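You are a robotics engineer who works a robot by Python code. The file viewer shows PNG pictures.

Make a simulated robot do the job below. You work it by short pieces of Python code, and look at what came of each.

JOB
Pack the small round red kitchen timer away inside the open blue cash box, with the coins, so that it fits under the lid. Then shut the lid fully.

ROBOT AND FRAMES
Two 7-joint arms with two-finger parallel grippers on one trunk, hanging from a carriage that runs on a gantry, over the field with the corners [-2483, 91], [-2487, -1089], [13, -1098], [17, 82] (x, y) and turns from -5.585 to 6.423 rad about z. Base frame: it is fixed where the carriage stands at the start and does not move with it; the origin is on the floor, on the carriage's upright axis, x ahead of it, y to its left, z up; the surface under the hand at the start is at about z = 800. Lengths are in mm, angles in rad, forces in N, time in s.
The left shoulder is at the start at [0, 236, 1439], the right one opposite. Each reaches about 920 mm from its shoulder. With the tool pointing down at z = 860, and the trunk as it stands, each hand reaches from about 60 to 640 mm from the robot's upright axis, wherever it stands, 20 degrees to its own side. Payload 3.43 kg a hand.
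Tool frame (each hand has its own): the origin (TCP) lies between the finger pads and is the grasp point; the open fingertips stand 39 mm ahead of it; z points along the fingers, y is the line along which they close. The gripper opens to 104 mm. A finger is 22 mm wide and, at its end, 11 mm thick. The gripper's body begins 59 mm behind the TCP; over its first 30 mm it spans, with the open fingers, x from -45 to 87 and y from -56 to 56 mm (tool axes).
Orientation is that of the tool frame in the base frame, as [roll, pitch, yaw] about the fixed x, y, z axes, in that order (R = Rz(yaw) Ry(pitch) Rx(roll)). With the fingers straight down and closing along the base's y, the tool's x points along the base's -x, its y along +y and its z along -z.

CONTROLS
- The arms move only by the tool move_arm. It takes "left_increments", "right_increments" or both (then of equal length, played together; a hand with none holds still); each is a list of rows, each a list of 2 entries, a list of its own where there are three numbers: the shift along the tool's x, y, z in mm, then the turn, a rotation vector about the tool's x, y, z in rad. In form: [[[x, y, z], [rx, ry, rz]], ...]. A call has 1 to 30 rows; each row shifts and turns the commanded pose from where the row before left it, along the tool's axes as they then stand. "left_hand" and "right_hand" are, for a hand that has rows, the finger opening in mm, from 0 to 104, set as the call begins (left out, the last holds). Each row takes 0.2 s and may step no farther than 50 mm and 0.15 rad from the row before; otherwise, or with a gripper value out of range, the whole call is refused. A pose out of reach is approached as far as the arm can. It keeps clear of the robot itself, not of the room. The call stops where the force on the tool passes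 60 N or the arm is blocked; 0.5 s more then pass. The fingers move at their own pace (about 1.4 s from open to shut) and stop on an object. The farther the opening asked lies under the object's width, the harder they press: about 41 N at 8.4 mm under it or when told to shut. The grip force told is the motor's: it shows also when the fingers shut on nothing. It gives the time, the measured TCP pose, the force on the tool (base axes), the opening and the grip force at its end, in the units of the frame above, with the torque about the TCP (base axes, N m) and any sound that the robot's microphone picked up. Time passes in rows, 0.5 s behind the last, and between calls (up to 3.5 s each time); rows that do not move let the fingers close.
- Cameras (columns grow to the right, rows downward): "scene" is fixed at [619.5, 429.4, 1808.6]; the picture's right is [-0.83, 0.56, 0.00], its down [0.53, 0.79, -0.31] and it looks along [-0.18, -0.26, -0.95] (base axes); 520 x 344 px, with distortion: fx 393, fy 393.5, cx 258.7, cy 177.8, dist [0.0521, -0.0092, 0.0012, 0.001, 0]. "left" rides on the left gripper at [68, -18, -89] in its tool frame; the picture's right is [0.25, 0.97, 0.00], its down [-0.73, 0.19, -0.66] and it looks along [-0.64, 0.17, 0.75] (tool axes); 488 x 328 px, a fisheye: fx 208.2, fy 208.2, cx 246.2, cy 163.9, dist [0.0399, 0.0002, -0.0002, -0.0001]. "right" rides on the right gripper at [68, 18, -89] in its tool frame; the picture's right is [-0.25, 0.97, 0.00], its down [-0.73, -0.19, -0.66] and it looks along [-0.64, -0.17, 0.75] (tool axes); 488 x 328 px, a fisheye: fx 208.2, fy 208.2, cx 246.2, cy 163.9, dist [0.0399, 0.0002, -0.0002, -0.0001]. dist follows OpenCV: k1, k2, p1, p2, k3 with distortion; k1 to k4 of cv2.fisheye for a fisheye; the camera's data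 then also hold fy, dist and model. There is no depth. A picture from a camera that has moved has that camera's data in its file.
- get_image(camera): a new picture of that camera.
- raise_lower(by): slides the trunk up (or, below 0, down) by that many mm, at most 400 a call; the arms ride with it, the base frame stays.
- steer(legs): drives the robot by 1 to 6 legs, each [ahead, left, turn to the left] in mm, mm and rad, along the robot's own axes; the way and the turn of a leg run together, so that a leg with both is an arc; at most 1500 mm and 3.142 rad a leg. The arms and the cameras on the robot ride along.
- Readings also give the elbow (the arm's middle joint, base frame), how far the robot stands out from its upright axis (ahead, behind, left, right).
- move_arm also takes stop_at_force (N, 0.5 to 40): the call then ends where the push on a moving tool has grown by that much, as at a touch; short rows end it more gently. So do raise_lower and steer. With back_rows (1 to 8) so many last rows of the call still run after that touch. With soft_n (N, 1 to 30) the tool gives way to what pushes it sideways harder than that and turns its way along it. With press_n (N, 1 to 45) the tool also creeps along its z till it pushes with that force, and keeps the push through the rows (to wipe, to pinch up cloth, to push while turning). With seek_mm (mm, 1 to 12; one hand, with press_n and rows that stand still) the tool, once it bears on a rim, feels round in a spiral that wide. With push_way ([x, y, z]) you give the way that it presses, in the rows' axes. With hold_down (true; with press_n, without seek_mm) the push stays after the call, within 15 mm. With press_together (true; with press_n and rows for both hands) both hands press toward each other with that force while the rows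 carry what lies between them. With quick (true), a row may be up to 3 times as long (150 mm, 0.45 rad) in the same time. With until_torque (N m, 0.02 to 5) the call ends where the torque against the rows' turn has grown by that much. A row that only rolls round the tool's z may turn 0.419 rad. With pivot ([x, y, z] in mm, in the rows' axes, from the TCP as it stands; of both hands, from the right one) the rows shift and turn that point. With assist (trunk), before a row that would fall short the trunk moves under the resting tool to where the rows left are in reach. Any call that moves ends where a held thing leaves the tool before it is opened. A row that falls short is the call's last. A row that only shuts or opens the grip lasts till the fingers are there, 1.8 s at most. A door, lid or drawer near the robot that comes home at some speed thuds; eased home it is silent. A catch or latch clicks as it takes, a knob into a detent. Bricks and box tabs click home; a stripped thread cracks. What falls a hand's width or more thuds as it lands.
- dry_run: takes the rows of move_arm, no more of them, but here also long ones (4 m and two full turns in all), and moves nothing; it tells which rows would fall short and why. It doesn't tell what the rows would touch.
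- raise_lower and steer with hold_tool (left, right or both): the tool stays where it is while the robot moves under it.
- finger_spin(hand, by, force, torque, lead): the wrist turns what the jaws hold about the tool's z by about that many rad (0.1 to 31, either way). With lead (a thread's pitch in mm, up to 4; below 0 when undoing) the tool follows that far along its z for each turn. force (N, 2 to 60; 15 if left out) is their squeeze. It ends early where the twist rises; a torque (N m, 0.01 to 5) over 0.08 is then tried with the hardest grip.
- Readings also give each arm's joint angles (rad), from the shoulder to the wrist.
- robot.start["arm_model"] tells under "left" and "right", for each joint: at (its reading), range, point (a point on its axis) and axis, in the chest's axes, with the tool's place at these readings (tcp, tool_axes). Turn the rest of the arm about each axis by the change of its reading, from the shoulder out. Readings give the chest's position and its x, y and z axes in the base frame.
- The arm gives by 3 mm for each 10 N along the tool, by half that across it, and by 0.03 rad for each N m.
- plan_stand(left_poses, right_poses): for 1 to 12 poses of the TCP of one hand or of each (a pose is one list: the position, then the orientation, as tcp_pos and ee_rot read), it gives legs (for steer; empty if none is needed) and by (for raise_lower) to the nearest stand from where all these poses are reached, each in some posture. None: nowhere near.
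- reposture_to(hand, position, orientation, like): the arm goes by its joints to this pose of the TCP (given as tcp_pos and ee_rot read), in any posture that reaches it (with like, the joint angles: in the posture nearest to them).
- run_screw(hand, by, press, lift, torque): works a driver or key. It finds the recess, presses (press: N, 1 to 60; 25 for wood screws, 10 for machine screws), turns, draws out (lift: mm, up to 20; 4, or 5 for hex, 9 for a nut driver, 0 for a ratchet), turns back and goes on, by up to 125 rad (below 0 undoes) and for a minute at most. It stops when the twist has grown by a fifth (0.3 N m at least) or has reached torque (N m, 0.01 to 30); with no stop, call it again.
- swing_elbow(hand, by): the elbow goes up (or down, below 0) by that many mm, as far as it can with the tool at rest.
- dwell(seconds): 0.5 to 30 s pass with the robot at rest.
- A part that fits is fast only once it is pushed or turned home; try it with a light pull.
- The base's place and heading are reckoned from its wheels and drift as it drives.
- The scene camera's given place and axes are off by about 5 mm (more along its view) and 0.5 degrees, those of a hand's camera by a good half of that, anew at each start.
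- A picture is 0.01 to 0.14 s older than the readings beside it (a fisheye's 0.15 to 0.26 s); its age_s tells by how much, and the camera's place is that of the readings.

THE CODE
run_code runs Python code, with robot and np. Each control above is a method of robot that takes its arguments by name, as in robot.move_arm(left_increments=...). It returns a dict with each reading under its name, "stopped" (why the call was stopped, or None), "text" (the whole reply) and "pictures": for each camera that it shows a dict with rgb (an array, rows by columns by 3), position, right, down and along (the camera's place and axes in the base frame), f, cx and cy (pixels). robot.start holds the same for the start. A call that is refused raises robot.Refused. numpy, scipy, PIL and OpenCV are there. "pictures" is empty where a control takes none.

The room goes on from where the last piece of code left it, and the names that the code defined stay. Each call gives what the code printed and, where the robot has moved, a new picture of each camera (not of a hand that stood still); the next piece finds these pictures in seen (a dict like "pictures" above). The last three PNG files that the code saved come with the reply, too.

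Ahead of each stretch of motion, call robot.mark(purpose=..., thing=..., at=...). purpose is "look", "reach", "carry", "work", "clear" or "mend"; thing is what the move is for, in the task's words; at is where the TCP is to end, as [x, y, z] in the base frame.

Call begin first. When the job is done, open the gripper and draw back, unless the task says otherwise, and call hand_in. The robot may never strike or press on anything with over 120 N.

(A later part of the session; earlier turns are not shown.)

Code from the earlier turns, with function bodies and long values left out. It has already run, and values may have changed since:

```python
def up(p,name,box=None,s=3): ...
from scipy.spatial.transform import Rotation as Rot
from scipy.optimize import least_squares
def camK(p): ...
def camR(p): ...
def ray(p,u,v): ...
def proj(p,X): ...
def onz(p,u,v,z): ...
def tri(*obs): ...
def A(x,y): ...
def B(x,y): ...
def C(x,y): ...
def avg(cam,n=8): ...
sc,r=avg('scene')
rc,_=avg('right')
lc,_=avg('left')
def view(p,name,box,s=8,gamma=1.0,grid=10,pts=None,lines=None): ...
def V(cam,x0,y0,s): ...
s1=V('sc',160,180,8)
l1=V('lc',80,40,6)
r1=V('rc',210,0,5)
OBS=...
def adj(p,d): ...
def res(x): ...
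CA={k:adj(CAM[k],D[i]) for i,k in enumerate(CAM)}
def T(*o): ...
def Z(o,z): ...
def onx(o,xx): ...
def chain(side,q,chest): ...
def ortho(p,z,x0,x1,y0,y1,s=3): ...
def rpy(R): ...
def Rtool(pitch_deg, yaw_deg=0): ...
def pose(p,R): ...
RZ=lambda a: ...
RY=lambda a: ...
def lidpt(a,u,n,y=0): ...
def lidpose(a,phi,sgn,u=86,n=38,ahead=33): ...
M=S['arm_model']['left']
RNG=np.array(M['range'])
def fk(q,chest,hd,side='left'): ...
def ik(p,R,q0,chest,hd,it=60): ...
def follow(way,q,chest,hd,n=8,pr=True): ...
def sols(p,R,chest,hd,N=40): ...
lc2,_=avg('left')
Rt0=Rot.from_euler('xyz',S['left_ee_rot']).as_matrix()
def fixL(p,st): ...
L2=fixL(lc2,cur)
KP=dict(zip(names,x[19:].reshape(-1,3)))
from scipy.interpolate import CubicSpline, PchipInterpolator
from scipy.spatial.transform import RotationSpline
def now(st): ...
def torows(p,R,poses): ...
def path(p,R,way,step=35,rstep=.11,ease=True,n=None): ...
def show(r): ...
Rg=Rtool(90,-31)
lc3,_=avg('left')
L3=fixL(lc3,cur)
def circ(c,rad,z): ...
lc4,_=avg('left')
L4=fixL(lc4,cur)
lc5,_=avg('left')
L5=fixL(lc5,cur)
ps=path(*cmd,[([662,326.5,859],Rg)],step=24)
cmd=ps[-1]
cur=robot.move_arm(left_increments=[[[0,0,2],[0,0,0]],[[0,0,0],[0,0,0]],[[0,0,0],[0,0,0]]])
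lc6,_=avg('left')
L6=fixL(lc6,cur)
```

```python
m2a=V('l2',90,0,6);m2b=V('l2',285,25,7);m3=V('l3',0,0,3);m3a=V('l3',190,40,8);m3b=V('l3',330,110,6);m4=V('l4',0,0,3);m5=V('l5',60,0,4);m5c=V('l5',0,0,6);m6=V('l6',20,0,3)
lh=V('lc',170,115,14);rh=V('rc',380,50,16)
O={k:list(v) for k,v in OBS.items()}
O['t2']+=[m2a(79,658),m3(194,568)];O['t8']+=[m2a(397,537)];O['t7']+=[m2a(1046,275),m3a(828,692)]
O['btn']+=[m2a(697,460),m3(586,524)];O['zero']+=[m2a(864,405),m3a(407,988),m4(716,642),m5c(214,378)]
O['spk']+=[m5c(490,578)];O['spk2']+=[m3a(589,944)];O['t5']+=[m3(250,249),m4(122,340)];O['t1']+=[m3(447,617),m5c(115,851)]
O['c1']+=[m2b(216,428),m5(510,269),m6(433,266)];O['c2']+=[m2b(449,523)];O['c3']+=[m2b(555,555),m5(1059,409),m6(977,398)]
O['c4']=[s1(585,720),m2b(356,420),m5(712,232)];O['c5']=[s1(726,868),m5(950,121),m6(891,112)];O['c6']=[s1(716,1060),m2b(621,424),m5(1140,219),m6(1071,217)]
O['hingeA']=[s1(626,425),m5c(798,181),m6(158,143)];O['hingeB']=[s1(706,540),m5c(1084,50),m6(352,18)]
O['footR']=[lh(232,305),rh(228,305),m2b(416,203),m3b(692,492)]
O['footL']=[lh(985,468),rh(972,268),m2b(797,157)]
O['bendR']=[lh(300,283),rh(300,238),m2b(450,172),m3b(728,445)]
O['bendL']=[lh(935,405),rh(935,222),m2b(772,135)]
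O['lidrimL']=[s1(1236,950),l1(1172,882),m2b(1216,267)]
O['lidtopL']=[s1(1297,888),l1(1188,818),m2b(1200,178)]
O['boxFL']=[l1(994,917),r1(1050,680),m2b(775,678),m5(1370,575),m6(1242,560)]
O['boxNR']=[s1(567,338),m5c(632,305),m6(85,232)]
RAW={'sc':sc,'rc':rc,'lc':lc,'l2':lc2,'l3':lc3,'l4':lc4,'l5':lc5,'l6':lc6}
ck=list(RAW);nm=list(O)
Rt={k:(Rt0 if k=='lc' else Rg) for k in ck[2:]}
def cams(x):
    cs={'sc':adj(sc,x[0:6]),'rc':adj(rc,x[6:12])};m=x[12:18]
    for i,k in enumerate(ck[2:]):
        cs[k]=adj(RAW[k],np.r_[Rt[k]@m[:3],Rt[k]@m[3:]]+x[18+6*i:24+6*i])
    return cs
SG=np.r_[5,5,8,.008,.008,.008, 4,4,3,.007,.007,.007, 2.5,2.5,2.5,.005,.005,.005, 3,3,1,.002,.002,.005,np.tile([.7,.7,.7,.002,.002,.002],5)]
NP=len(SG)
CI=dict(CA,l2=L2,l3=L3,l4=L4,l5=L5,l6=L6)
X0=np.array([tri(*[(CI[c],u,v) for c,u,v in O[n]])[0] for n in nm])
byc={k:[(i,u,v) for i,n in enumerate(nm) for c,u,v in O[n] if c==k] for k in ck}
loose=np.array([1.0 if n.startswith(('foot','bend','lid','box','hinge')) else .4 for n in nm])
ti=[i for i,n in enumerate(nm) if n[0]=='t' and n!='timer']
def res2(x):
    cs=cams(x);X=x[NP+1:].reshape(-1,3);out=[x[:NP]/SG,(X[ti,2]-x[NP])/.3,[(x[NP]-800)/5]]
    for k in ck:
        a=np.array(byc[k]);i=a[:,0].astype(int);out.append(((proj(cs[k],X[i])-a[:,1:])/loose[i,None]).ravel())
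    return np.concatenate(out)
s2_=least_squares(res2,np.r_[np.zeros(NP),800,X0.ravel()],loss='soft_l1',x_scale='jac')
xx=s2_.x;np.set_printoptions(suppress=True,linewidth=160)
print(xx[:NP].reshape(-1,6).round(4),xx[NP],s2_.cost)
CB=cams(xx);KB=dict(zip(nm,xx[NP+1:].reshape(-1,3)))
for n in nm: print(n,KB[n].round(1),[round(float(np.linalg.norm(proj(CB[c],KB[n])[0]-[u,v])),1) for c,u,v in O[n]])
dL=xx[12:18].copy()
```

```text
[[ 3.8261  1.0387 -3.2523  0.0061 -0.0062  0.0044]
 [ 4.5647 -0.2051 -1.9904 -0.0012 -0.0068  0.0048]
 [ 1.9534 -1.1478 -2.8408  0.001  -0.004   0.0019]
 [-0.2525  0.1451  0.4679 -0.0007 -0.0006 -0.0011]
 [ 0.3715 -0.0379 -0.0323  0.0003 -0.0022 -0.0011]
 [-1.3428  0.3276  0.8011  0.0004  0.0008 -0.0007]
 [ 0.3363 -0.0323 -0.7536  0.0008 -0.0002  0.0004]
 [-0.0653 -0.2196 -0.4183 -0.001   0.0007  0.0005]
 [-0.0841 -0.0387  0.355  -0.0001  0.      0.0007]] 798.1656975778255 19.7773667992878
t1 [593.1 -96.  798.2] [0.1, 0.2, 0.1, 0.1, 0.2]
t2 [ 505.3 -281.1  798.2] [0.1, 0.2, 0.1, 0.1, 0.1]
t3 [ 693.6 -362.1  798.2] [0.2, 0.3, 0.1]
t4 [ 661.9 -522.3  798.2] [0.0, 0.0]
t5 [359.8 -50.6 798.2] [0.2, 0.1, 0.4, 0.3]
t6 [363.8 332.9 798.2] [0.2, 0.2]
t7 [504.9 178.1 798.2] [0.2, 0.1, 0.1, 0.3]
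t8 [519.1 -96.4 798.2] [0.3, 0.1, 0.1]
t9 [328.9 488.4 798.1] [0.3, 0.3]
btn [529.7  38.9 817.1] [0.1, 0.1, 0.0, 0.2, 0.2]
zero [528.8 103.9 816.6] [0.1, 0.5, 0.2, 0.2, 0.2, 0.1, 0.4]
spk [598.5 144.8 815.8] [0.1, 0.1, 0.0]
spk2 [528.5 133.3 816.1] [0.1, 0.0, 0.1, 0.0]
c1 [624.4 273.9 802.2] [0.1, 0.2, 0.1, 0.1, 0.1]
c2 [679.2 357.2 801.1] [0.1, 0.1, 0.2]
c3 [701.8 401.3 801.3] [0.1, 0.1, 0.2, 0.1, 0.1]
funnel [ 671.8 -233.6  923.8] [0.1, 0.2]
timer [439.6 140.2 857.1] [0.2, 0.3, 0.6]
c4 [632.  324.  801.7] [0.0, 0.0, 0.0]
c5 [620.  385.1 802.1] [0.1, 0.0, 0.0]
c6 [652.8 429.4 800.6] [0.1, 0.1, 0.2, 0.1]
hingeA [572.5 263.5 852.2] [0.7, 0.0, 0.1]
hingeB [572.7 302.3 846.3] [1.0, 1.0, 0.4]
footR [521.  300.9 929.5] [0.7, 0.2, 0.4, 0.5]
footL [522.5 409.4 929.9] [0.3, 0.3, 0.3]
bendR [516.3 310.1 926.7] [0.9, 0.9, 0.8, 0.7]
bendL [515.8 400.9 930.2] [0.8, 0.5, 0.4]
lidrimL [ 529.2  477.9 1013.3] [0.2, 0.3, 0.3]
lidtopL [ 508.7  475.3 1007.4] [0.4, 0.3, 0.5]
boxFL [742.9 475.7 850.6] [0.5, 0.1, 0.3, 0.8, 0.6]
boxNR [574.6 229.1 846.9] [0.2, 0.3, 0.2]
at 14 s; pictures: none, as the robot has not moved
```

```python
hd=np.arctan2(cur['chest axes'][1][0],cur['chest axes'][0][0]);chest=np.array(cur['chest position']);print(hd,chest)
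H=np.array([573.7,354.5,850.]);byaw=np.radians(-1.1)
qc=np.array(cur['left_joint angles'])
print(fk(qc,chest,hd)[0][-1],cur['left_tcp_pos'])
# rough hull of the hand in the tool frame
def boxpts(x0,x1,y0,y1,z0,z1,n=4): return np.stack(np.meshgrid(np.linspace(x0,x1,n),np.linspace(y0,y1,n),np.linspace(z0,z1,n)),-1).reshape(-1,3)
def handpts(w): return np.vstack([boxpts(-11,11,w/2,w/2+12,-59,39),boxpts(-11,11,-w/2-12,-w/2,-59,39),boxpts(-32,32,-56,56,-110,-59),boxpts(-57,45,-42,42,-150,-70),boxpts(55,100,-40,5,-120,-75)])
def dbox(P,lo,hi): return np.linalg.norm(np.maximum(np.maximum(lo-P,P-hi),0),axis=1)
def clear(P,R,w,a=106,J=None):
    W=handpts(w)@R.T+P;rad=np.zeros(len(W))
    if J is not None:
        F=np.linspace(J[3],J[5],8);W=np.vstack([W,F]);rad=np.r_[rad,np.full(7,50.),62]
    Q=(W-H)@RZ(byaw);ar=np.radians(a)
    Lq=np.c_[Q[:,0]*np.cos(ar)+Q[:,2]*np.sin(ar),Q[:,1],-Q[:,0]*np.sin(ar)+Q[:,2]*np.cos(ar)]
    return dict(lid=round((dbox(Lq,np.array([0,-125,0]),np.array([175,125,28]))-rad).min()),table=round((dbox(W,np.array([325,-900,0]),np.array([745,490,799]))-rad).min()),wall=round((750-W[:,0]-rad).min()))
def barpose(a,phi=0,u=91,n=27,back=0):
    R=Rtool(90-a+phi,np.degrees(byaw))@RZ(-np.pi/2);return lidpt(a,u,n)-R[:,2]*(39+back),R
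pp,Rp=barpose(96,back=55);print(pp)
qpre,ep,er=ik(pp,Rp,[1.37,-.4,.2,1.2,2.4,-1.2,-.3],chest,hd);print(qpre.round(2),ep,er)
def jpath(qa,qb,w,n=12):
    for t in np.linspace(0,1,n+1):
        J,R,_=fk(qa+(qb-qa)*t,chest,hd);print(round(t,2),J[-1].round(),R[:,2].round(2),clear(J[-1],R,w,J=J),'elbow',J[3].round())
for PA,RA in [([470,335,1085],Rg),([480,345,1085],Rot.from_rotvec(np.radians(-35)*np.array([-.42,.9,0])).as_matrix()@Rtool(90,-60)),([420,345,1060],Rot.from_rotvec(np.radians(-35)*np.array([-.5,.87,0])).as_matrix()@Rtool(90,-60))]:
    qa=follow([([660,326,960],Rg),([610,330,1080],Rg),(PA,RA)],qc,chest,hd)
    jpath(qa,qpre,40,8)
```

```text
0.5445011102575793 [  -0.2   -0.6 1441.3]
[ 17.9829303  737.90784582 853.40504501] [662.6, 326.4, 853.5]
[443.87469014 356.9927733  927.85354842]
[-0.12  0.08  0.13  0.83  2.71 -0.89 -0.77] 0.0089652497795154 1.947237749974024e-05
[660. 326. 960.] err 151.0 q [-0.39  1.34 -0.27  0.21  2.77  1.44  2.08] elbow [ 191.  251. 1360.] wrist [ 536.  307. 1215.]
[ 610.  330. 1080.] err 139.6 q [-0.37  1.47 -0.27  0.21  2.67  1.65  1.96] elbow [ 198.  258. 1402.] wrist [ 558.  321. 1305.]
[ 470.  335. 1085.] err 75.4 q [-0.32  1.68 -0.45  0.03  2.65  1.63  1.89] elbow [ 195.  273. 1439.] wrist [ 534.  349. 1289.]
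0.0 [ 512.  344. 1075.] [-0.1  -0.02 -0.99] {'lid': 16, 'table': 234, 'wall': 153} elbow [ 195.  273. 1439.]
0.12 [ 541.  391. 1014.] [ 0.09  0.13 -0.99] {'lid': 0, 'table': 171, 'wall': 149} elbow [ 190.  280. 1386.]
0.25 [564. 428. 966.] [ 0.29  0.24 -0.93] {'lid': 0, 'table': 119, 'wall': 143} elbow [ 176.  285. 1335.]
0.38 [577. 452. 932.] [ 0.49  0.32 -0.81] {'lid': 0, 'table': 85, 'wall': 125} elbow [ 153.  286. 1286.]
0.5 [578. 462. 911.] [ 0.67  0.34 -0.66] {'lid': 0, 'table': 74, 'wall': 122} elbow [ 123.  284. 1241.]
0.62 [566. 456. 903.] [ 0.82  0.32 -0.47] {'lid': 0, 'table': 70, 'wall': 138} elbow [  87.  277. 1202.]
0.75 [540. 436. 904.] [ 0.93  0.25 -0.27] {'lid': 0, 'table': 56, 'wall': 169} elbow [  45.  267. 1170.]
0.88 [499. 402. 914.] [ 0.99  0.13 -0.08] {'lid': 0, 'table': 55, 'wall': 211} elbow [   0.  253. 1146.]
1.0 [444. 357. 928.] [ 0.99 -0.02  0.1 ] {'lid': 31, 'table': 62, 'wall': 264} elbow [ -47.  235. 1130.]
[660. 326. 960.] err 151.0 q [-0.39  1.34 -0.27  0.21  2.77  1.44  2.08] elbow [ 191.  251. 1360.] wrist [ 536.  307. 1215.]
[ 610.  330. 1080.] err 139.6 q [-0.37  1.47 -0.27  0.21  2.67  1.65  1.96] elbow [ 198.  258. 1402.] wrist [ 558.  321. 1305.]
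[ 480.  345. 1085.] err 192.9 q [-0.37  1.62 -0.45  0.03  2.62  1.01  1.81] elbow [ 198.  256. 1420.] wrist [ 530.  313. 1249.]
0.0 [ 595.  365. 1051.] [ 0.3   0.24 -0.92] {'lid': 43, 'table': 203, 'wall': 111} elbow [ 198.  256. 1420.]
0.12 [ 615.  393. 1011.] [ 0.46  0.28 -0.84] {'lid': 20, 'table': 161, 'wall': 87} elbow [ 190.  265. 1370.]
0.25 [624. 413. 977.] [ 0.6   0.3  -0.74] {'lid': 0, 'table': 129, 'wall': 76} elbow [ 174.  272. 1321.]
0.38 [621. 426. 951.] [ 0.73  0.3  -0.61] {'lid': 0, 'table': 110, 'wall': 78} elbow [ 150.  275. 1275.]
0.5 [606. 429. 933.] [ 0.83  0.28 -0.48] {'lid': 0, 'table': 104, 'wall': 95} elbow [ 119.  275. 1233.]
0.62 [580. 424. 921.] [ 0.92  0.23 -0.33] {'lid': 0, 'table': 82, 'wall': 126} elbow [  83.  271. 1197.]
0.75 [544. 410. 917.] [ 0.97  0.17 -0.18] {'lid': 0, 'table': 61, 'wall': 165} elbow [  42.  263. 1167.]
0.88 [498. 387. 920.] [ 1.    0.08 -0.03] {'lid': 0, 'table': 58, 'wall': 212} elbow [  -2.  251. 1145.]
1.0 [444. 357. 928.] [ 0.99 -0.02  0.1 ] {'lid': 31, 'table': 62, 'wall': 264} elbow [ -47.  235. 1130.]
[660. 326. 960.] err 151.0 q [-0.39  1.34 -0.27  0.21  2.77  1.44  2.08] elbow [ 191.  251. 1360.] wrist [ 536.  307. 1215.]
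[ 610.  330. 1080.] err 139.6 q [-0.37  1.47 -0.27  0.21  2.67  1.65  1.96] elbow [ 198.  258. 1402.] wrist [ 558.  321. 1305.]
[ 420.  345. 1060.] err 247.1 q [-0.39  1.55 -0.45  0.03  2.5   1.05  1.91] elbow [ 197.  251. 1399.] wrist [ 518.  300. 1205.]
0.0 [ 564.  367. 1007.] [ 0.21  0.31 -0.93] {'lid': 0, 'table': 159, 'wall': 135} elbow [ 197.  251. 1399.]
0.12 [586. 391. 969.] [ 0.39  0.33 -0.86] {'lid': 0, 'table': 120, 'wall': 118} elbow [ 186.  260. 1351.]
0.25 [599. 408. 940.] [ 0.55  0.33 -0.77] {'lid': 0, 'table': 92, 'wall': 102} elbow [ 168.  267. 1306.]
0.38 [600. 418. 918.] [ 0.69  0.31 -0.65] {'lid': 0, 'table': 77, 'wall': 99} elbow [ 144.  271. 1263.]
0.5 [590. 420. 905.] [ 0.81  0.28 -0.52] {'lid': 0, 'table': 75, 'wall': 112} elbow [ 113.  271. 1225.]
0.62 [568. 416. 901.] [ 0.9   0.22 -0.36] {'lid': 0, 'table': 64, 'wall': 138} elbow [  78.  268. 1192.]
0.75 [536. 403. 903.] [ 0.97  0.16 -0.21] {'lid': 0, 'table': 50, 'wall': 173} elbow [  38.  261. 1164.]
0.88 [494. 384. 913.] [ 1.    0.07 -0.05] {'lid': 0, 'table': 53, 'wall': 216} elbow [  -4.  250. 1143.]
1.0 [444. 357. 928.] [ 0.99 -0.02  0.1 ] {'lid': 31, 'table': 62, 'wall': 264} elbow [ -47.  235. 1130.]
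at 14 s; pictures: none, as the robot has not moved
```

```python
hd=np.arctan2(cur['chest axes'][0][1],cur['chest axes'][0][0])
print(hd,fk(qc,chest,hd)[0][-1],cur['left_tcp_pos'])
qpre,ep,er=ik(pp,Rp,[1.37,-.4,.2,1.2,2.4,-1.2,-.3],chest,hd);print(qpre.round(2),ep,er)
for PA,RA in [([470,335,1085],Rg),([480,345,1085],Rot.from_rotvec(np.radians(-35)*np.array([-.42,.9,0])).as_matrix()@Rtool(90,-60)),([420,355,1060],Rot.from_rotvec(np.radians(-35)*np.array([-.5,.87,0])).as_matrix()@Rtool(90,-60))]:
    qa=follow([([660,326,960],Rg),([610,330,1080],Rg),(PA,RA)],qc,chest,hd)
    jpath(qa,qpre,40,8)
```

```text
-0.5445011102575793 [662.66523677 325.48915218 853.40504501] [662.6, 326.4, 853.5]
[ 1.52 -0.56  0.22  1.35  2.39 -1.37 -0.3 ] 0.0003358917078899169 1.1427773899072616e-06
[660. 326. 960.] err 0.0 q [0.77 0.22 0.55 0.85 2.49 1.98 1.72] elbow [ 292.  241. 1194.] wrist [ 660.  326. 1175.]
[ 610.  330. 1080.] err 0.0 q [ 0.8  -0.07  0.94  1.04  2.19  2.46  1.39] elbow [ 255.  236. 1205.] wrist [ 610.  330. 1294.]
[ 470.  335. 1085.] err 0.0 q [ 0.91 -0.66  1.16  1.47  2.09  2.58  1.19] elbow [ 132.  205. 1190.] wrist [ 470.  335. 1300.]
0.0 [ 470.  335. 1085.] [-0. -0. -1.] {'lid': 35, 'table': 247, 'wall': 210} elbow [ 132.  205. 1190.]
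0.12 [ 458.  431. 1041.] [ 0.    0.33 -0.94] {'lid': 11, 'table': 195, 'wall': 224} elbow [ 121.  201. 1177.]
0.25 [ 455.  507. 1014.] [ 0.08  0.59 -0.81] {'lid': 28, 'table': 173, 'wall': 238} elbow [ 110.  194. 1167.]
0.38 [462. 556. 999.] [ 0.24  0.74 -0.63] {'lid': 4, 'table': 186, 'wall': 243} elbow [  99.  185. 1158.]
0.5 [475. 574. 986.] [ 0.44  0.78 -0.44] {'lid': 13, 'table': 159, 'wall': 228} elbow [  89.  175. 1151.]
0.62 [485. 558. 974.] [ 0.66  0.71 -0.27] {'lid': 14, 'table': 125, 'wall': 217} elbow [  80.  162. 1145.]
0.75 [487. 513. 959.] [ 0.84  0.53 -0.12] {'lid': 18, 'table': 101, 'wall': 217} elbow [  72.  148. 1141.]
0.88 [474. 444. 944.] [0.96 0.27 0.  ] {'lid': 0, 'table': 81, 'wall': 232} elbow [  67.  132. 1139.]
1.0 [444. 357. 928.] [ 0.99 -0.02  0.1 ] {'lid': 31, 'table': 62, 'wall': 264} elbow [  63.  115. 1139.]
[660. 326. 960.] err 0.0 q [0.77 0.22 0.55 0.85 2.49 1.98 1.72] elbow [ 292.  241. 1194.] wrist [ 660.  326. 1175.]
[ 610.  330. 1080.] err 0.0 q [ 0.8  -0.07  0.94  1.04  2.19  2.46  1.39] elbow [ 255.  236. 1205.] wrist [ 610.  330. 1294.]
[ 480.  345. 1085.] err 0.0 q [ 0.9  -0.87  0.76  2.02  2.64  1.55  1.28] elbow [  25.  165. 1172.] wrist [ 369.  293. 1261.]
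0.0 [ 480.  345. 1085.] [ 0.52  0.24 -0.82] {'lid': 29, 'table': 235, 'wall': 222} elbow [  25.  165. 1172.]
0.12 [ 488.  413. 1066.] [ 0.56  0.46 -0.69] {'lid': 10, 'table': 216, 'wall': 212} elbow [  27.  157. 1167.]
0.25 [ 491.  463. 1055.] [ 0.61  0.6  -0.52] {'lid': 7, 'table': 211, 'wall': 209} elbow [  30.  150. 1162.]
0.38 [ 491.  493. 1046.] [ 0.67  0.66 -0.34] {'lid': 22, 'table': 208, 'wall': 209} elbow [  34.  143. 1157.]
0.5 [ 490.  502. 1034.] [ 0.74  0.64 -0.18] {'lid': 5, 'table': 188, 'wall': 209} elbow [  39.  136. 1153.]
0.62 [ 487.  491. 1017.] [ 0.83  0.55 -0.05] {'lid': 0, 'table': 151, 'wall': 212} elbow [  44.  130. 1149.]
0.75 [480. 461. 992.] [0.91 0.4  0.04] {'lid': 0, 'table': 119, 'wall': 222} elbow [  50.  124. 1145.]
0.88 [467. 415. 962.] [0.97 0.21 0.09] {'lid': 1, 'table': 90, 'wall': 239} elbow [  57.  119. 1142.]
1.0 [444. 357. 928.] [ 0.99 -0.02  0.1 ] {'lid': 31, 'table': 62, 'wall': 264} elbow [  63.  115. 1139.]
[660. 326. 960.] err 0.0 q [0.77 0.22 0.55 0.85 2.49 1.98 1.72] elbow [ 292.  241. 1194.] wrist [ 660.  326. 1175.]
[ 610.  330. 1080.] err 0.0 q [ 0.8  -0.07  0.94  1.04  2.19  2.46  1.39] elbow [ 255.  236. 1205.] wrist [ 610.  330. 1294.]
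[ 420.  355. 1060.] err 0.0 q [ 1.   -1.04  0.66  2.15  2.71  1.38  1.26] elbow [ -26.  130. 1196.] wrist [ 313.  294. 1235.]
0.0 [ 420.  355. 1060.] [ 0.5   0.29 -0.82] {'lid': 48, 'table': 211, 'wall': 282} elbow [ -26.  130. 1196.]
0.12 [ 430.  414. 1044.] [ 0.54  0.48 -0.68] {'lid': 31, 'table': 194, 'wall': 270} elbow [ -16.  123. 1187.]
0.25 [ 438.  456. 1035.] [ 0.6   0.61 -0.52] {'lid': 18, 'table': 192, 'wall': 262} elbow [  -5.  118. 1179.]
0.38 [ 445.  481. 1028.] [ 0.66  0.67 -0.34] {'lid': 7, 'table': 192, 'wall': 255} elbow [   6.  114. 1171.]
0.5 [ 452.  487. 1020.] [ 0.74  0.64 -0.18] {'lid': 7, 'table': 174, 'wall': 246} elbow [  18.  111. 1164.]
0.62 [ 459.  475. 1006.] [ 0.83  0.55 -0.05] {'lid': 0, 'table': 141, 'wall': 241} elbow [  29.  110. 1157.]
0.75 [461. 448. 986.] [0.92 0.4  0.04] {'lid': 2, 'table': 113, 'wall': 241} elbow [  41.  110. 1151.]
0.88 [457. 407. 959.] [0.97 0.21 0.09] {'lid': 11, 'table': 87, 'wall': 248} elbow [  52.  112. 1145.]
1.0 [444. 357. 928.] [ 0.99 -0.02  0.1 ] {'lid': 31, 'table': 62, 'wall': 264} elbow [  63.  115. 1139.]
at 14 s; pictures: none, as the robot has not moved
```

```python
def onxB(o,xx_):
    oo,d=ray(CB[o[0]],o[1],o[2]);return (oo+d*(xx_-oo[0])/d[0]).round()
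print('room corner',onxB(m2b(900,378),755),onxB(m2b(1280,645),755))
from scipy.interpolate import BSpline
MP=np.array(M['point']);MA=np.array(M['axis']);MA/=np.linalg.norm(MA,axis=1)[:,None];MAT=np.array(M['at'])
def fkb(Q):
    n=len(Q);R=np.tile(np.eye(3),(n,1,1));t=np.zeros((n,3));pts=[]
    for i in range(7):
        p=R@MP[i]+t;a=R@MA[i];Ri=Rot.from_rotvec(a*(Q[:,i]-MAT[i])[:,None]).as_matrix()
        R=Ri@R;t=np.einsum('nij,nj->ni',Ri,t-p)+p;pts.append(p)
    pts.append(R@np.array(M['tcp'])+t);Z_=RZ(hd)
    return np.stack(pts,1)@Z_.T+chest,Z_@R@np.array(M['tool_axes']).T
def sdf(P,lo,hi):
    d=np.maximum(lo-P,P-hi);return np.linalg.norm(np.maximum(d,0),axis=-1)+np.minimum(d.max(-1),0)
HP=handpts(60)
def clb(J,R,a=106):
    W=np.einsum('nij,kj->nki',R,HP)+J[:,-1:,:];F=np.linspace(J[:,3],J[:,5],8).transpose(1,0,2)
    W=np.concatenate([W,F],1);rad=np.r_[np.zeros(len(HP)),np.full(7,50.),62]
    Q=(W-H)@RZ(byaw);ar=np.radians(a)
    Lq=np.stack([Q[...,0]*np.cos(ar)+Q[...,2]*np.sin(ar),Q[...,1],-Q[...,0]*np.sin(ar)+Q[...,2]*np.cos(ar)],-1)
    return (sdf(Lq,np.array([0,-125,0]),np.array([175,125,28]))-rad).min(1),(sdf(W,np.array([325,-900,0]),np.array([745,490,799]))-rad).min(1),(750-W[...,0]-rad).min(1)
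pp,Rp=barpose(96,back=65)
qpre,_,_=ik(pp,Rp,qpre,chest,hd)
qs=follow([([661,326,925],Rg)],qc,chest,hd)
NC=8;kn=np.r_[[0]*3,np.linspace(0,1,NC-2),[1]*3];ts=np.linspace(0,1,41);BM=BSpline(kn,np.eye(NC),3)(ts)
def ctrl(v): return np.vstack([qs,v.reshape(-1,7),qpre])
def cost(v):
    Q=BM@ctrl(v);J,R=fkb(Q);l,t,w=clb(J,R);P=J[:,-1]
    need=np.minimum(np.minimum(45,l[0]+ts*200),l[-1]+(1-ts)*100)
    dR=(Rot.from_matrix(R[:-1]).inv()*Rot.from_matrix(R[1:])).as_rotvec()
    return np.r_[np.diff(P,axis=0).ravel()/30,dR.ravel()/.12,np.diff(Q,axis=0).ravel()/.25,np.diff(P,2,axis=0).ravel()/12,
       np.maximum(need-l,0)/2,np.maximum(45-t,0)/2,np.maximum(26-w,0)/2,np.maximum(Q-RNG[:,1]+.2,0).ravel()*20,np.maximum(RNG[:,0]+.2-Q,0).ravel()*20]
vias=np.array([[.78,.1,.8,.95,2.3,2.3,1.5],[.82,-.2,1,1.2,2.2,2.4,1.2],[1,-.8,1,1.8,2.4,1.8,.9],[1.2,-1,.7,2.1,2.5,.6,.4],[1.4,-.9,.5,1.9,2.5,-.6,0],[1.5,-.7,.3,1.5,2.4,-1.2,-.2]])
so=least_squares(cost,vias.ravel(),max_nfev=60)
CT=ctrl(so.x);Q=BM@CT;J,R_=fkb(Q);l,t,w=clb(J,R_)
for i in range(0,41,2): print(J[i,-1].round(),R_[i][:,2].round(2),Q[i].round(2),round(l[i]),round(t[i]),round(w[i]),J[i,3].round())
```

```text
room corner [755. 739. 590.] [755. 741. 882.]
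[661. 326. 925.] err 0.0 q [0.77 0.26 0.47 0.8  2.55 1.86 1.78] elbow [ 296.  241. 1191.] wrist [ 661.  326. 1140.]
[661. 326. 925.] [ 0.  0. -1.] [0.77 0.26 0.47 0.8  2.55 1.86 1.78] 23 87 19 [ 296.  241. 1191.]
[647. 337. 980.] [ 0.01  0.12 -0.99] [0.75 0.11 0.63 0.94 2.35 2.02 1.53] 44 137 33 [ 274.  233. 1187.]
[ 635.  348. 1021.] [ 0.07  0.24 -0.97] [ 0.73 -0.01  0.71  1.09  2.22  2.07  1.32] 58 175 52 [ 252.  226. 1181.]
[ 622.  359. 1052.] [ 0.14  0.34 -0.93] [ 0.72 -0.11  0.75  1.24  2.13  2.05  1.16] 55 202 72 [ 228.  220. 1173.]
[ 609.  371. 1074.] [ 0.21  0.43 -0.88] [ 0.72 -0.22  0.78  1.37  2.09  1.97  1.03] 50 223 91 [ 203.  215. 1166.]
[ 594.  381. 1091.] [ 0.28  0.51 -0.81] [ 0.71 -0.33  0.81  1.48  2.08  1.86  0.92] 47 240 103 [ 176.  210. 1162.]
[ 579.  391. 1104.] [ 0.35  0.57 -0.75] [ 0.72 -0.45  0.82  1.57  2.08  1.73  0.83] 45 254 117 [ 147.  206. 1159.]
[ 563.  402. 1111.] [ 0.41  0.61 -0.67] [ 0.74 -0.56  0.82  1.66  2.11  1.57  0.75] 48 265 132 [ 116.  200. 1158.]
[ 546.  412. 1113.] [ 0.48  0.65 -0.59] [ 0.77 -0.66  0.79  1.76  2.14  1.38  0.68] 52 272 148 [  83.  192. 1158.]
[ 525.  422. 1111.] [ 0.55  0.67 -0.5 ] [ 0.81 -0.74  0.71  1.86  2.18  1.16  0.63] 59 276 167 [  48.  181. 1159.]
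[ 502.  429. 1107.] [ 0.61  0.68 -0.42] [ 0.87 -0.81  0.6   1.96  2.22  0.92  0.57] 66 279 189 [  14.  165. 1164.]
[ 479.  432. 1102.] [ 0.67  0.67 -0.33] [ 0.94 -0.86  0.48  2.05  2.26  0.67  0.51] 58 269 213 [ -15.  145. 1172.]
[ 456.  432. 1096.] [ 0.72  0.64 -0.25] [ 1.02 -0.91  0.38  2.11  2.29  0.42  0.45] 53 252 237 [ -34.  120. 1183.]
[ 436.  429. 1088.] [ 0.77  0.61 -0.18] [ 1.12 -0.94  0.31  2.12  2.33  0.16  0.37] 48 234 258 [ -42.   95. 1193.]
[ 420.  423. 1075.] [ 0.81  0.57 -0.11] [ 1.22 -0.95  0.26  2.1   2.35 -0.1   0.29] 45 214 276 [ -39.   72. 1200.]
[ 408.  415. 1058.] [ 0.85  0.52 -0.05] [ 1.32 -0.95  0.23  2.03  2.37 -0.35  0.21] 46 192 289 [ -27.   54. 1201.]
[ 403.  404. 1037.] [0.89 0.45 0.  ] [ 1.41 -0.92  0.22  1.94  2.39 -0.6   0.13] 45 169 296 [ -10.   45. 1196.]
[ 405.  392. 1012.] [0.93 0.36 0.05] [ 1.49 -0.86  0.22  1.81  2.39 -0.84  0.05] 51 144 296 [  11.   47. 1184.]
[411. 380. 984.] [0.97 0.24 0.08] [ 1.54 -0.78  0.22  1.67  2.39 -1.07 -0.03] 54 114 292 [  31.   59. 1170.]
[421. 369. 955.] [0.99 0.11 0.1 ] [ 1.57 -0.68  0.22  1.51  2.38 -1.26 -0.14] 44 85 285 [  49.   81. 1154.]
[434. 357. 927.] [ 0.99 -0.02  0.1 ] [ 1.56 -0.57  0.21  1.35  2.37 -1.41 -0.28] 40 61 273 [  65.  109. 1140.]
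at 14 s; pictures: none, as the robot has not moved
```

```python
def resample(P,Rs,n):
    Rr=Rot.from_matrix(Rs);d=np.maximum(np.linalg.norm(np.diff(P,axis=0),axis=1)/45,(Rr[:-1].inv()*Rr[1:]).magnitude()/.14)
    s=np.r_[0,np.cumsum(d)];print('min rows',s[-1]);w=np.ones(n);w[0]=.5;w[-1]=.4;w[-2]=.8
    t=np.cumsum(w)/w.sum()*s[-1];fp=CubicSpline(s,P);fr=RotationSpline(s,Rr)
    return [(fp(u),fr(u).as_matrix()) for u in t]
p,R=now(cur);p=p-[0,0,1.2]
Pall=np.vstack([np.linspace(p,J[0,-1],4)[:-1],J[:,-1]]);Rall=np.concatenate([[Rg]*3,R_])
psx=resample(Pall,Rall,24)
rowsx=torows(p,R,psx)
print([ (round(np.linalg.norm(a)),round(np.linalg.norm(b),3)) for a,b in rowsx])
arc=[barpose(a) for a in (96,77,58,39,20,0)]
d=robot.dry_run(left_increments=torows(p,R,psx+arc));print(d['text'])
```

```text
min rows 29.95086127815457
[(30, np.float64(0.004)), (57, np.float64(0.039)), (47, np.float64(0.196)), (40, np.float64(0.185)), (32, np.float64(0.185)), (27, np.float64(0.185)), (24, np.float64(0.185)), (22, np.float64(0.185)), (20, np.float64(0.185)), (20, np.float64(0.185)), (21, np.float64(0.185)), (23, np.float64(0.185)), (24, np.float64(0.185)), (23, np.float64(0.185)), (22, np.float64(0.185)), (21, np.float64(0.185)), (20, np.float64(0.185)), (22, np.float64(0.185)), (24, np.float64(0.185)), (27, np.float64(0.185)), (29, np.float64(0.185)), (29, np.float64(0.185)), (22, np.float64(0.148)), (11, np.float64(0.074))]
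every row is in reach
at 14 s; pictures: scene
```

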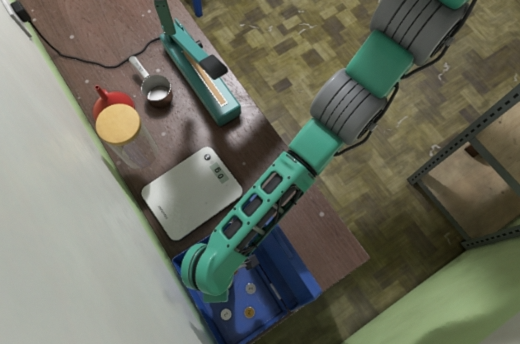

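```python
robot.mark(purpose="clear",thing="red kitchen timer",at=J[6,-1].round(1).tolist())
cur=robot.move_arm(left_increments=[[[0,0,0],[0,0,0]]],left_hand=80);show(cur)
if cur['left_gripper_width']>75:
    p,R=now(cur)
    k=6
    P1=np.vstack([np.linspace(p,J[0,-1],4)[:-1],J[:k+1,-1]]);R1=np.concatenate([[Rg]*3,R_[:k+1]])
    ps=resample(P1,R1,9);rows=torows(p,R,ps)
    print([ (round(np.linalg.norm(a)),round(float(np.linalg.norm(b)),3)) for a,b in rows])
    cur=robot.move_arm(left_increments=rows);cmd=ps[-1];show(cur)
    lc7,_=avg('left');L7=fixL(lc7,cur);st7=cur
    view(L7,'a.png',(60,0,400,200),4,0.55,20)
```

```text
stopped None
time_s 15.9
left_tcp_pos [662.6, 326.4, 853.4]
left_ee_rot [-3.14, 0.002, 2.598]
left_contact_force [-0.1, -0.6, 0.8]
left_moment [0.01, -0.02, 0.0]
left_gripper_width 79.9
left_finger_force 0.1
left_joint angles [0.771, 0.414, 0.279, 0.639, 2.672, 1.588, 1.899]
left_elbow [317.7, 245.7, 1193.7]
chest position [-0.3, -0.5, 1441.2]
right_tcp_pos [440.1, -181.2, 1134.9]
['left_mean force: [-0.1, -0.15, 0.29]', 'right_mean force: [0.15, -0.12, 0.29]', "left joints allow a turn about the tool's z of: [4.887, -1.047]"]
min rows 6.097976640176425
[(18, 0.004), (36, 0.002), (33, 0.045), (28, 0.125), (27, 0.107), (24, 0.112), (21, 0.111), (15, 0.089), (7, 0.044)]
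stopped None
time_s 18.2
left_tcp_pos [621.4, 358.7, 1050.5]
left_ee_rot [2.84, -0.237, 2.131]
left_contact_force [0.3, 0.1, -0.1]
left_moment [-0.01, -0.04, 0.01]
left_gripper_width 79.9
left_finger_force 0.1
left_joint angles [0.716, -0.15, 0.826, 1.182, 2.136, 2.028, 1.187]
left_elbow [227.7, 218.5, 1177.2]
chest position [-0.3, -0.6, 1441.2]
right_tcp_pos [440.2, -181.3, 1134.9]
["left joints allow a turn about the tool's z of: [4.363, -1.92]"]
at 18 s; pictures: scene, left, a.png
```

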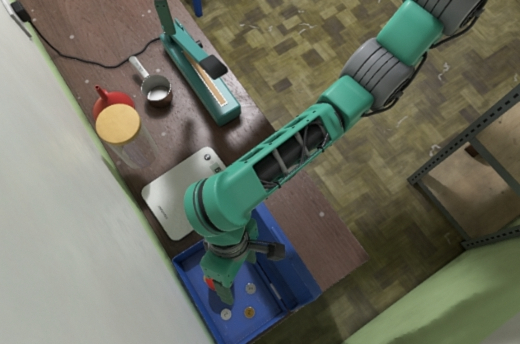

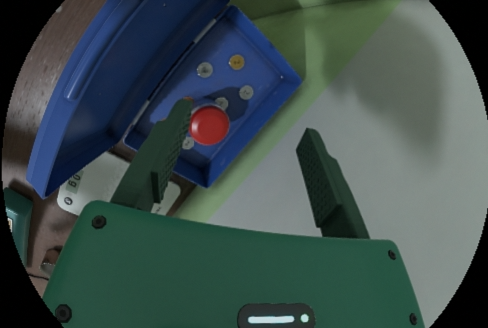

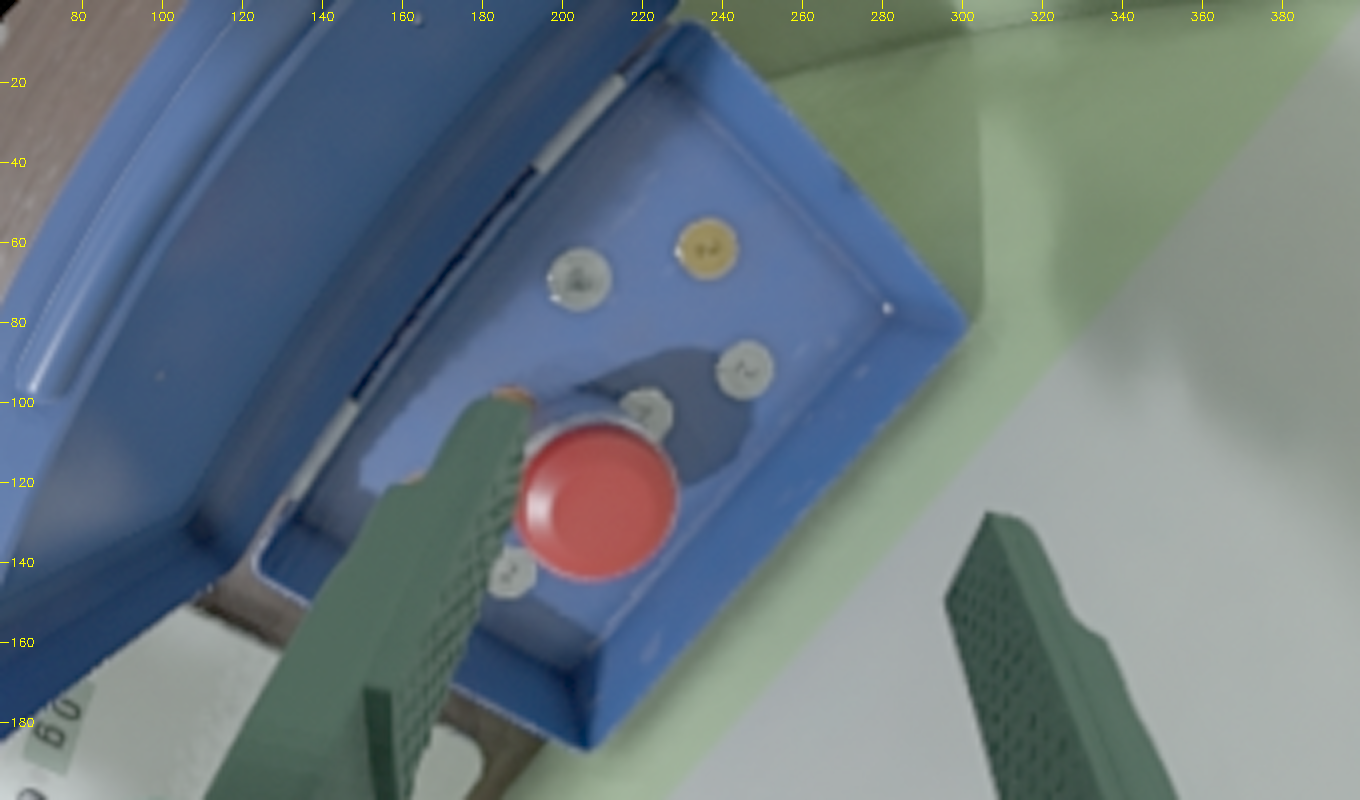

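```python
ps=resample(J[6:,-1],R_[6:],28);rows=torows(*cmd,ps)
print(max(np.linalg.norm(a) for a,b in rows),max(np.linalg.norm(b) for a,b in rows))
d=robot.dry_run(left_increments=rows+torows(*ps[-1],[barpose(50),barpose(0)]));print(d['text'])
d=robot.dry_run(left_increments=rows);print(d['text'])
if d['text'].startswith('every row is in reach') and max(np.linalg.norm(b) for a,b in rows)<.15:
    robot.mark(purpose="reach",thing="handle of the cash box's lid",at=barpose(96)[0].round(1).tolist())
    cur=robot.move_arm(left_increments=rows,left_hand=34);cmd=ps[-1];show(cur)
```

```text
min rows 23.828446580541737
19.476480816615716 0.12495219445852082
every row is in reach
every row is in reach
stopped None
time_s 24.3
left_tcp_pos [433.7, 358.1, 922.8]
left_ee_rot [-1.466, 0.002, -1.587]
left_contact_force [0.6, -0.1, 0.5]
left_moment [-0.01, -0.01, -0.03]
left_gripper_width 33.6
left_finger_force 0.1
left_joint angles [1.564, -0.407, -0.131, 1.555, 2.36, -1.4, -0.26]
left_elbow [59.4, 106.4, 1132.0]
chest position [-0.0, -0.3, 1437.8]
right_tcp_pos [440.2, -181.1, 1134.8]
["left joints allow a turn about the tool's z of: [2.618, -3.142]"]
at 24 s; pictures: scene, left
```

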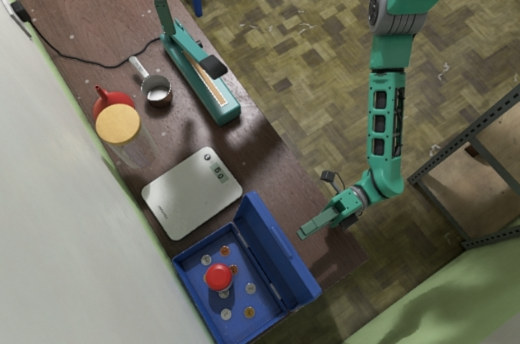

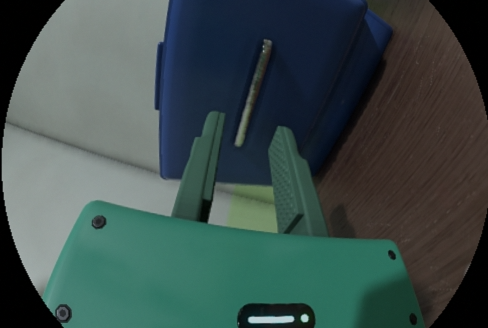

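```python
print(cmd[0],rpy(cmd[1]))
lc8,r8=avg('left');L8=fixL(lc8,cur);sc8,_=avg('scene');S8=adj(sc8,xx[:6])
print(lc8['position'],cur['pictures']['left']['position'],now(cur)[0]+now(cur)[1]@[68,-18,-89])
p,R=now(cur);w=cur['left_gripper_width']
tips=np.array([[sx*11,sy*w/2,39] for sx in (1,-1) for sy in (1,-1)])@R.T+p
view(L8,'a.png',(140,0,400,220),6,0.5,10,pts=np.vstack([tips]+[KB[k] for k in('footR','footL','bendR','bendL','lidtopL','lidrimL')]))
view(L8,'b.png',(200,20,300,160),10,0.5,10)
view(S8,'c.png',(160,180,330,344),7,0.6,10,pts=tips)
```

```text
[433.93241578 357.18247302 926.80840905] [-1.46607909  0.00000072 -1.58999015]
Traceback (most recent call last):
  File "code27", line 4, in <module>
    print(lc8['position'],cur['pictures']['left']['position'],now(cur)[0]+now(cur)[1]@[68,-18,-89])
                          ~~~~~~~~~~~~~~~^^^^^^^^
KeyError: 'left'
at 24 s; pictures: none, as the robot has not moved
```

```python
print(lc8['position'],seen['left']['position'],now(cur)[0]+now(cur)[1]@[68,-18,-89])
p,R=now(cur);w=cur['left_gripper_width']
tips=np.array([[sx*11,sy*w/2,39] for sx in (1,-1) for sy in (1,-1)])@R.T+p
view(L8,'a.png',(140,0,400,220),6,0.5,10,pts=np.vstack([tips]+[KB[k] for k in('footR','footL','bendR','bendL','lidtopL','lidrimL')]))
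view(L8,'b.png',(200,20,300,160),10,0.5,10)
view(S8,'c.png',(160,180,330,344),7,0.6,10,pts=tips)
```

```text
[342.3 290.2 931.8] [342.3 290.2 931.8] [342.21516978 291.55654296 931.25542215]
at 24 s; pictures: a.png, b.png, c.png
```

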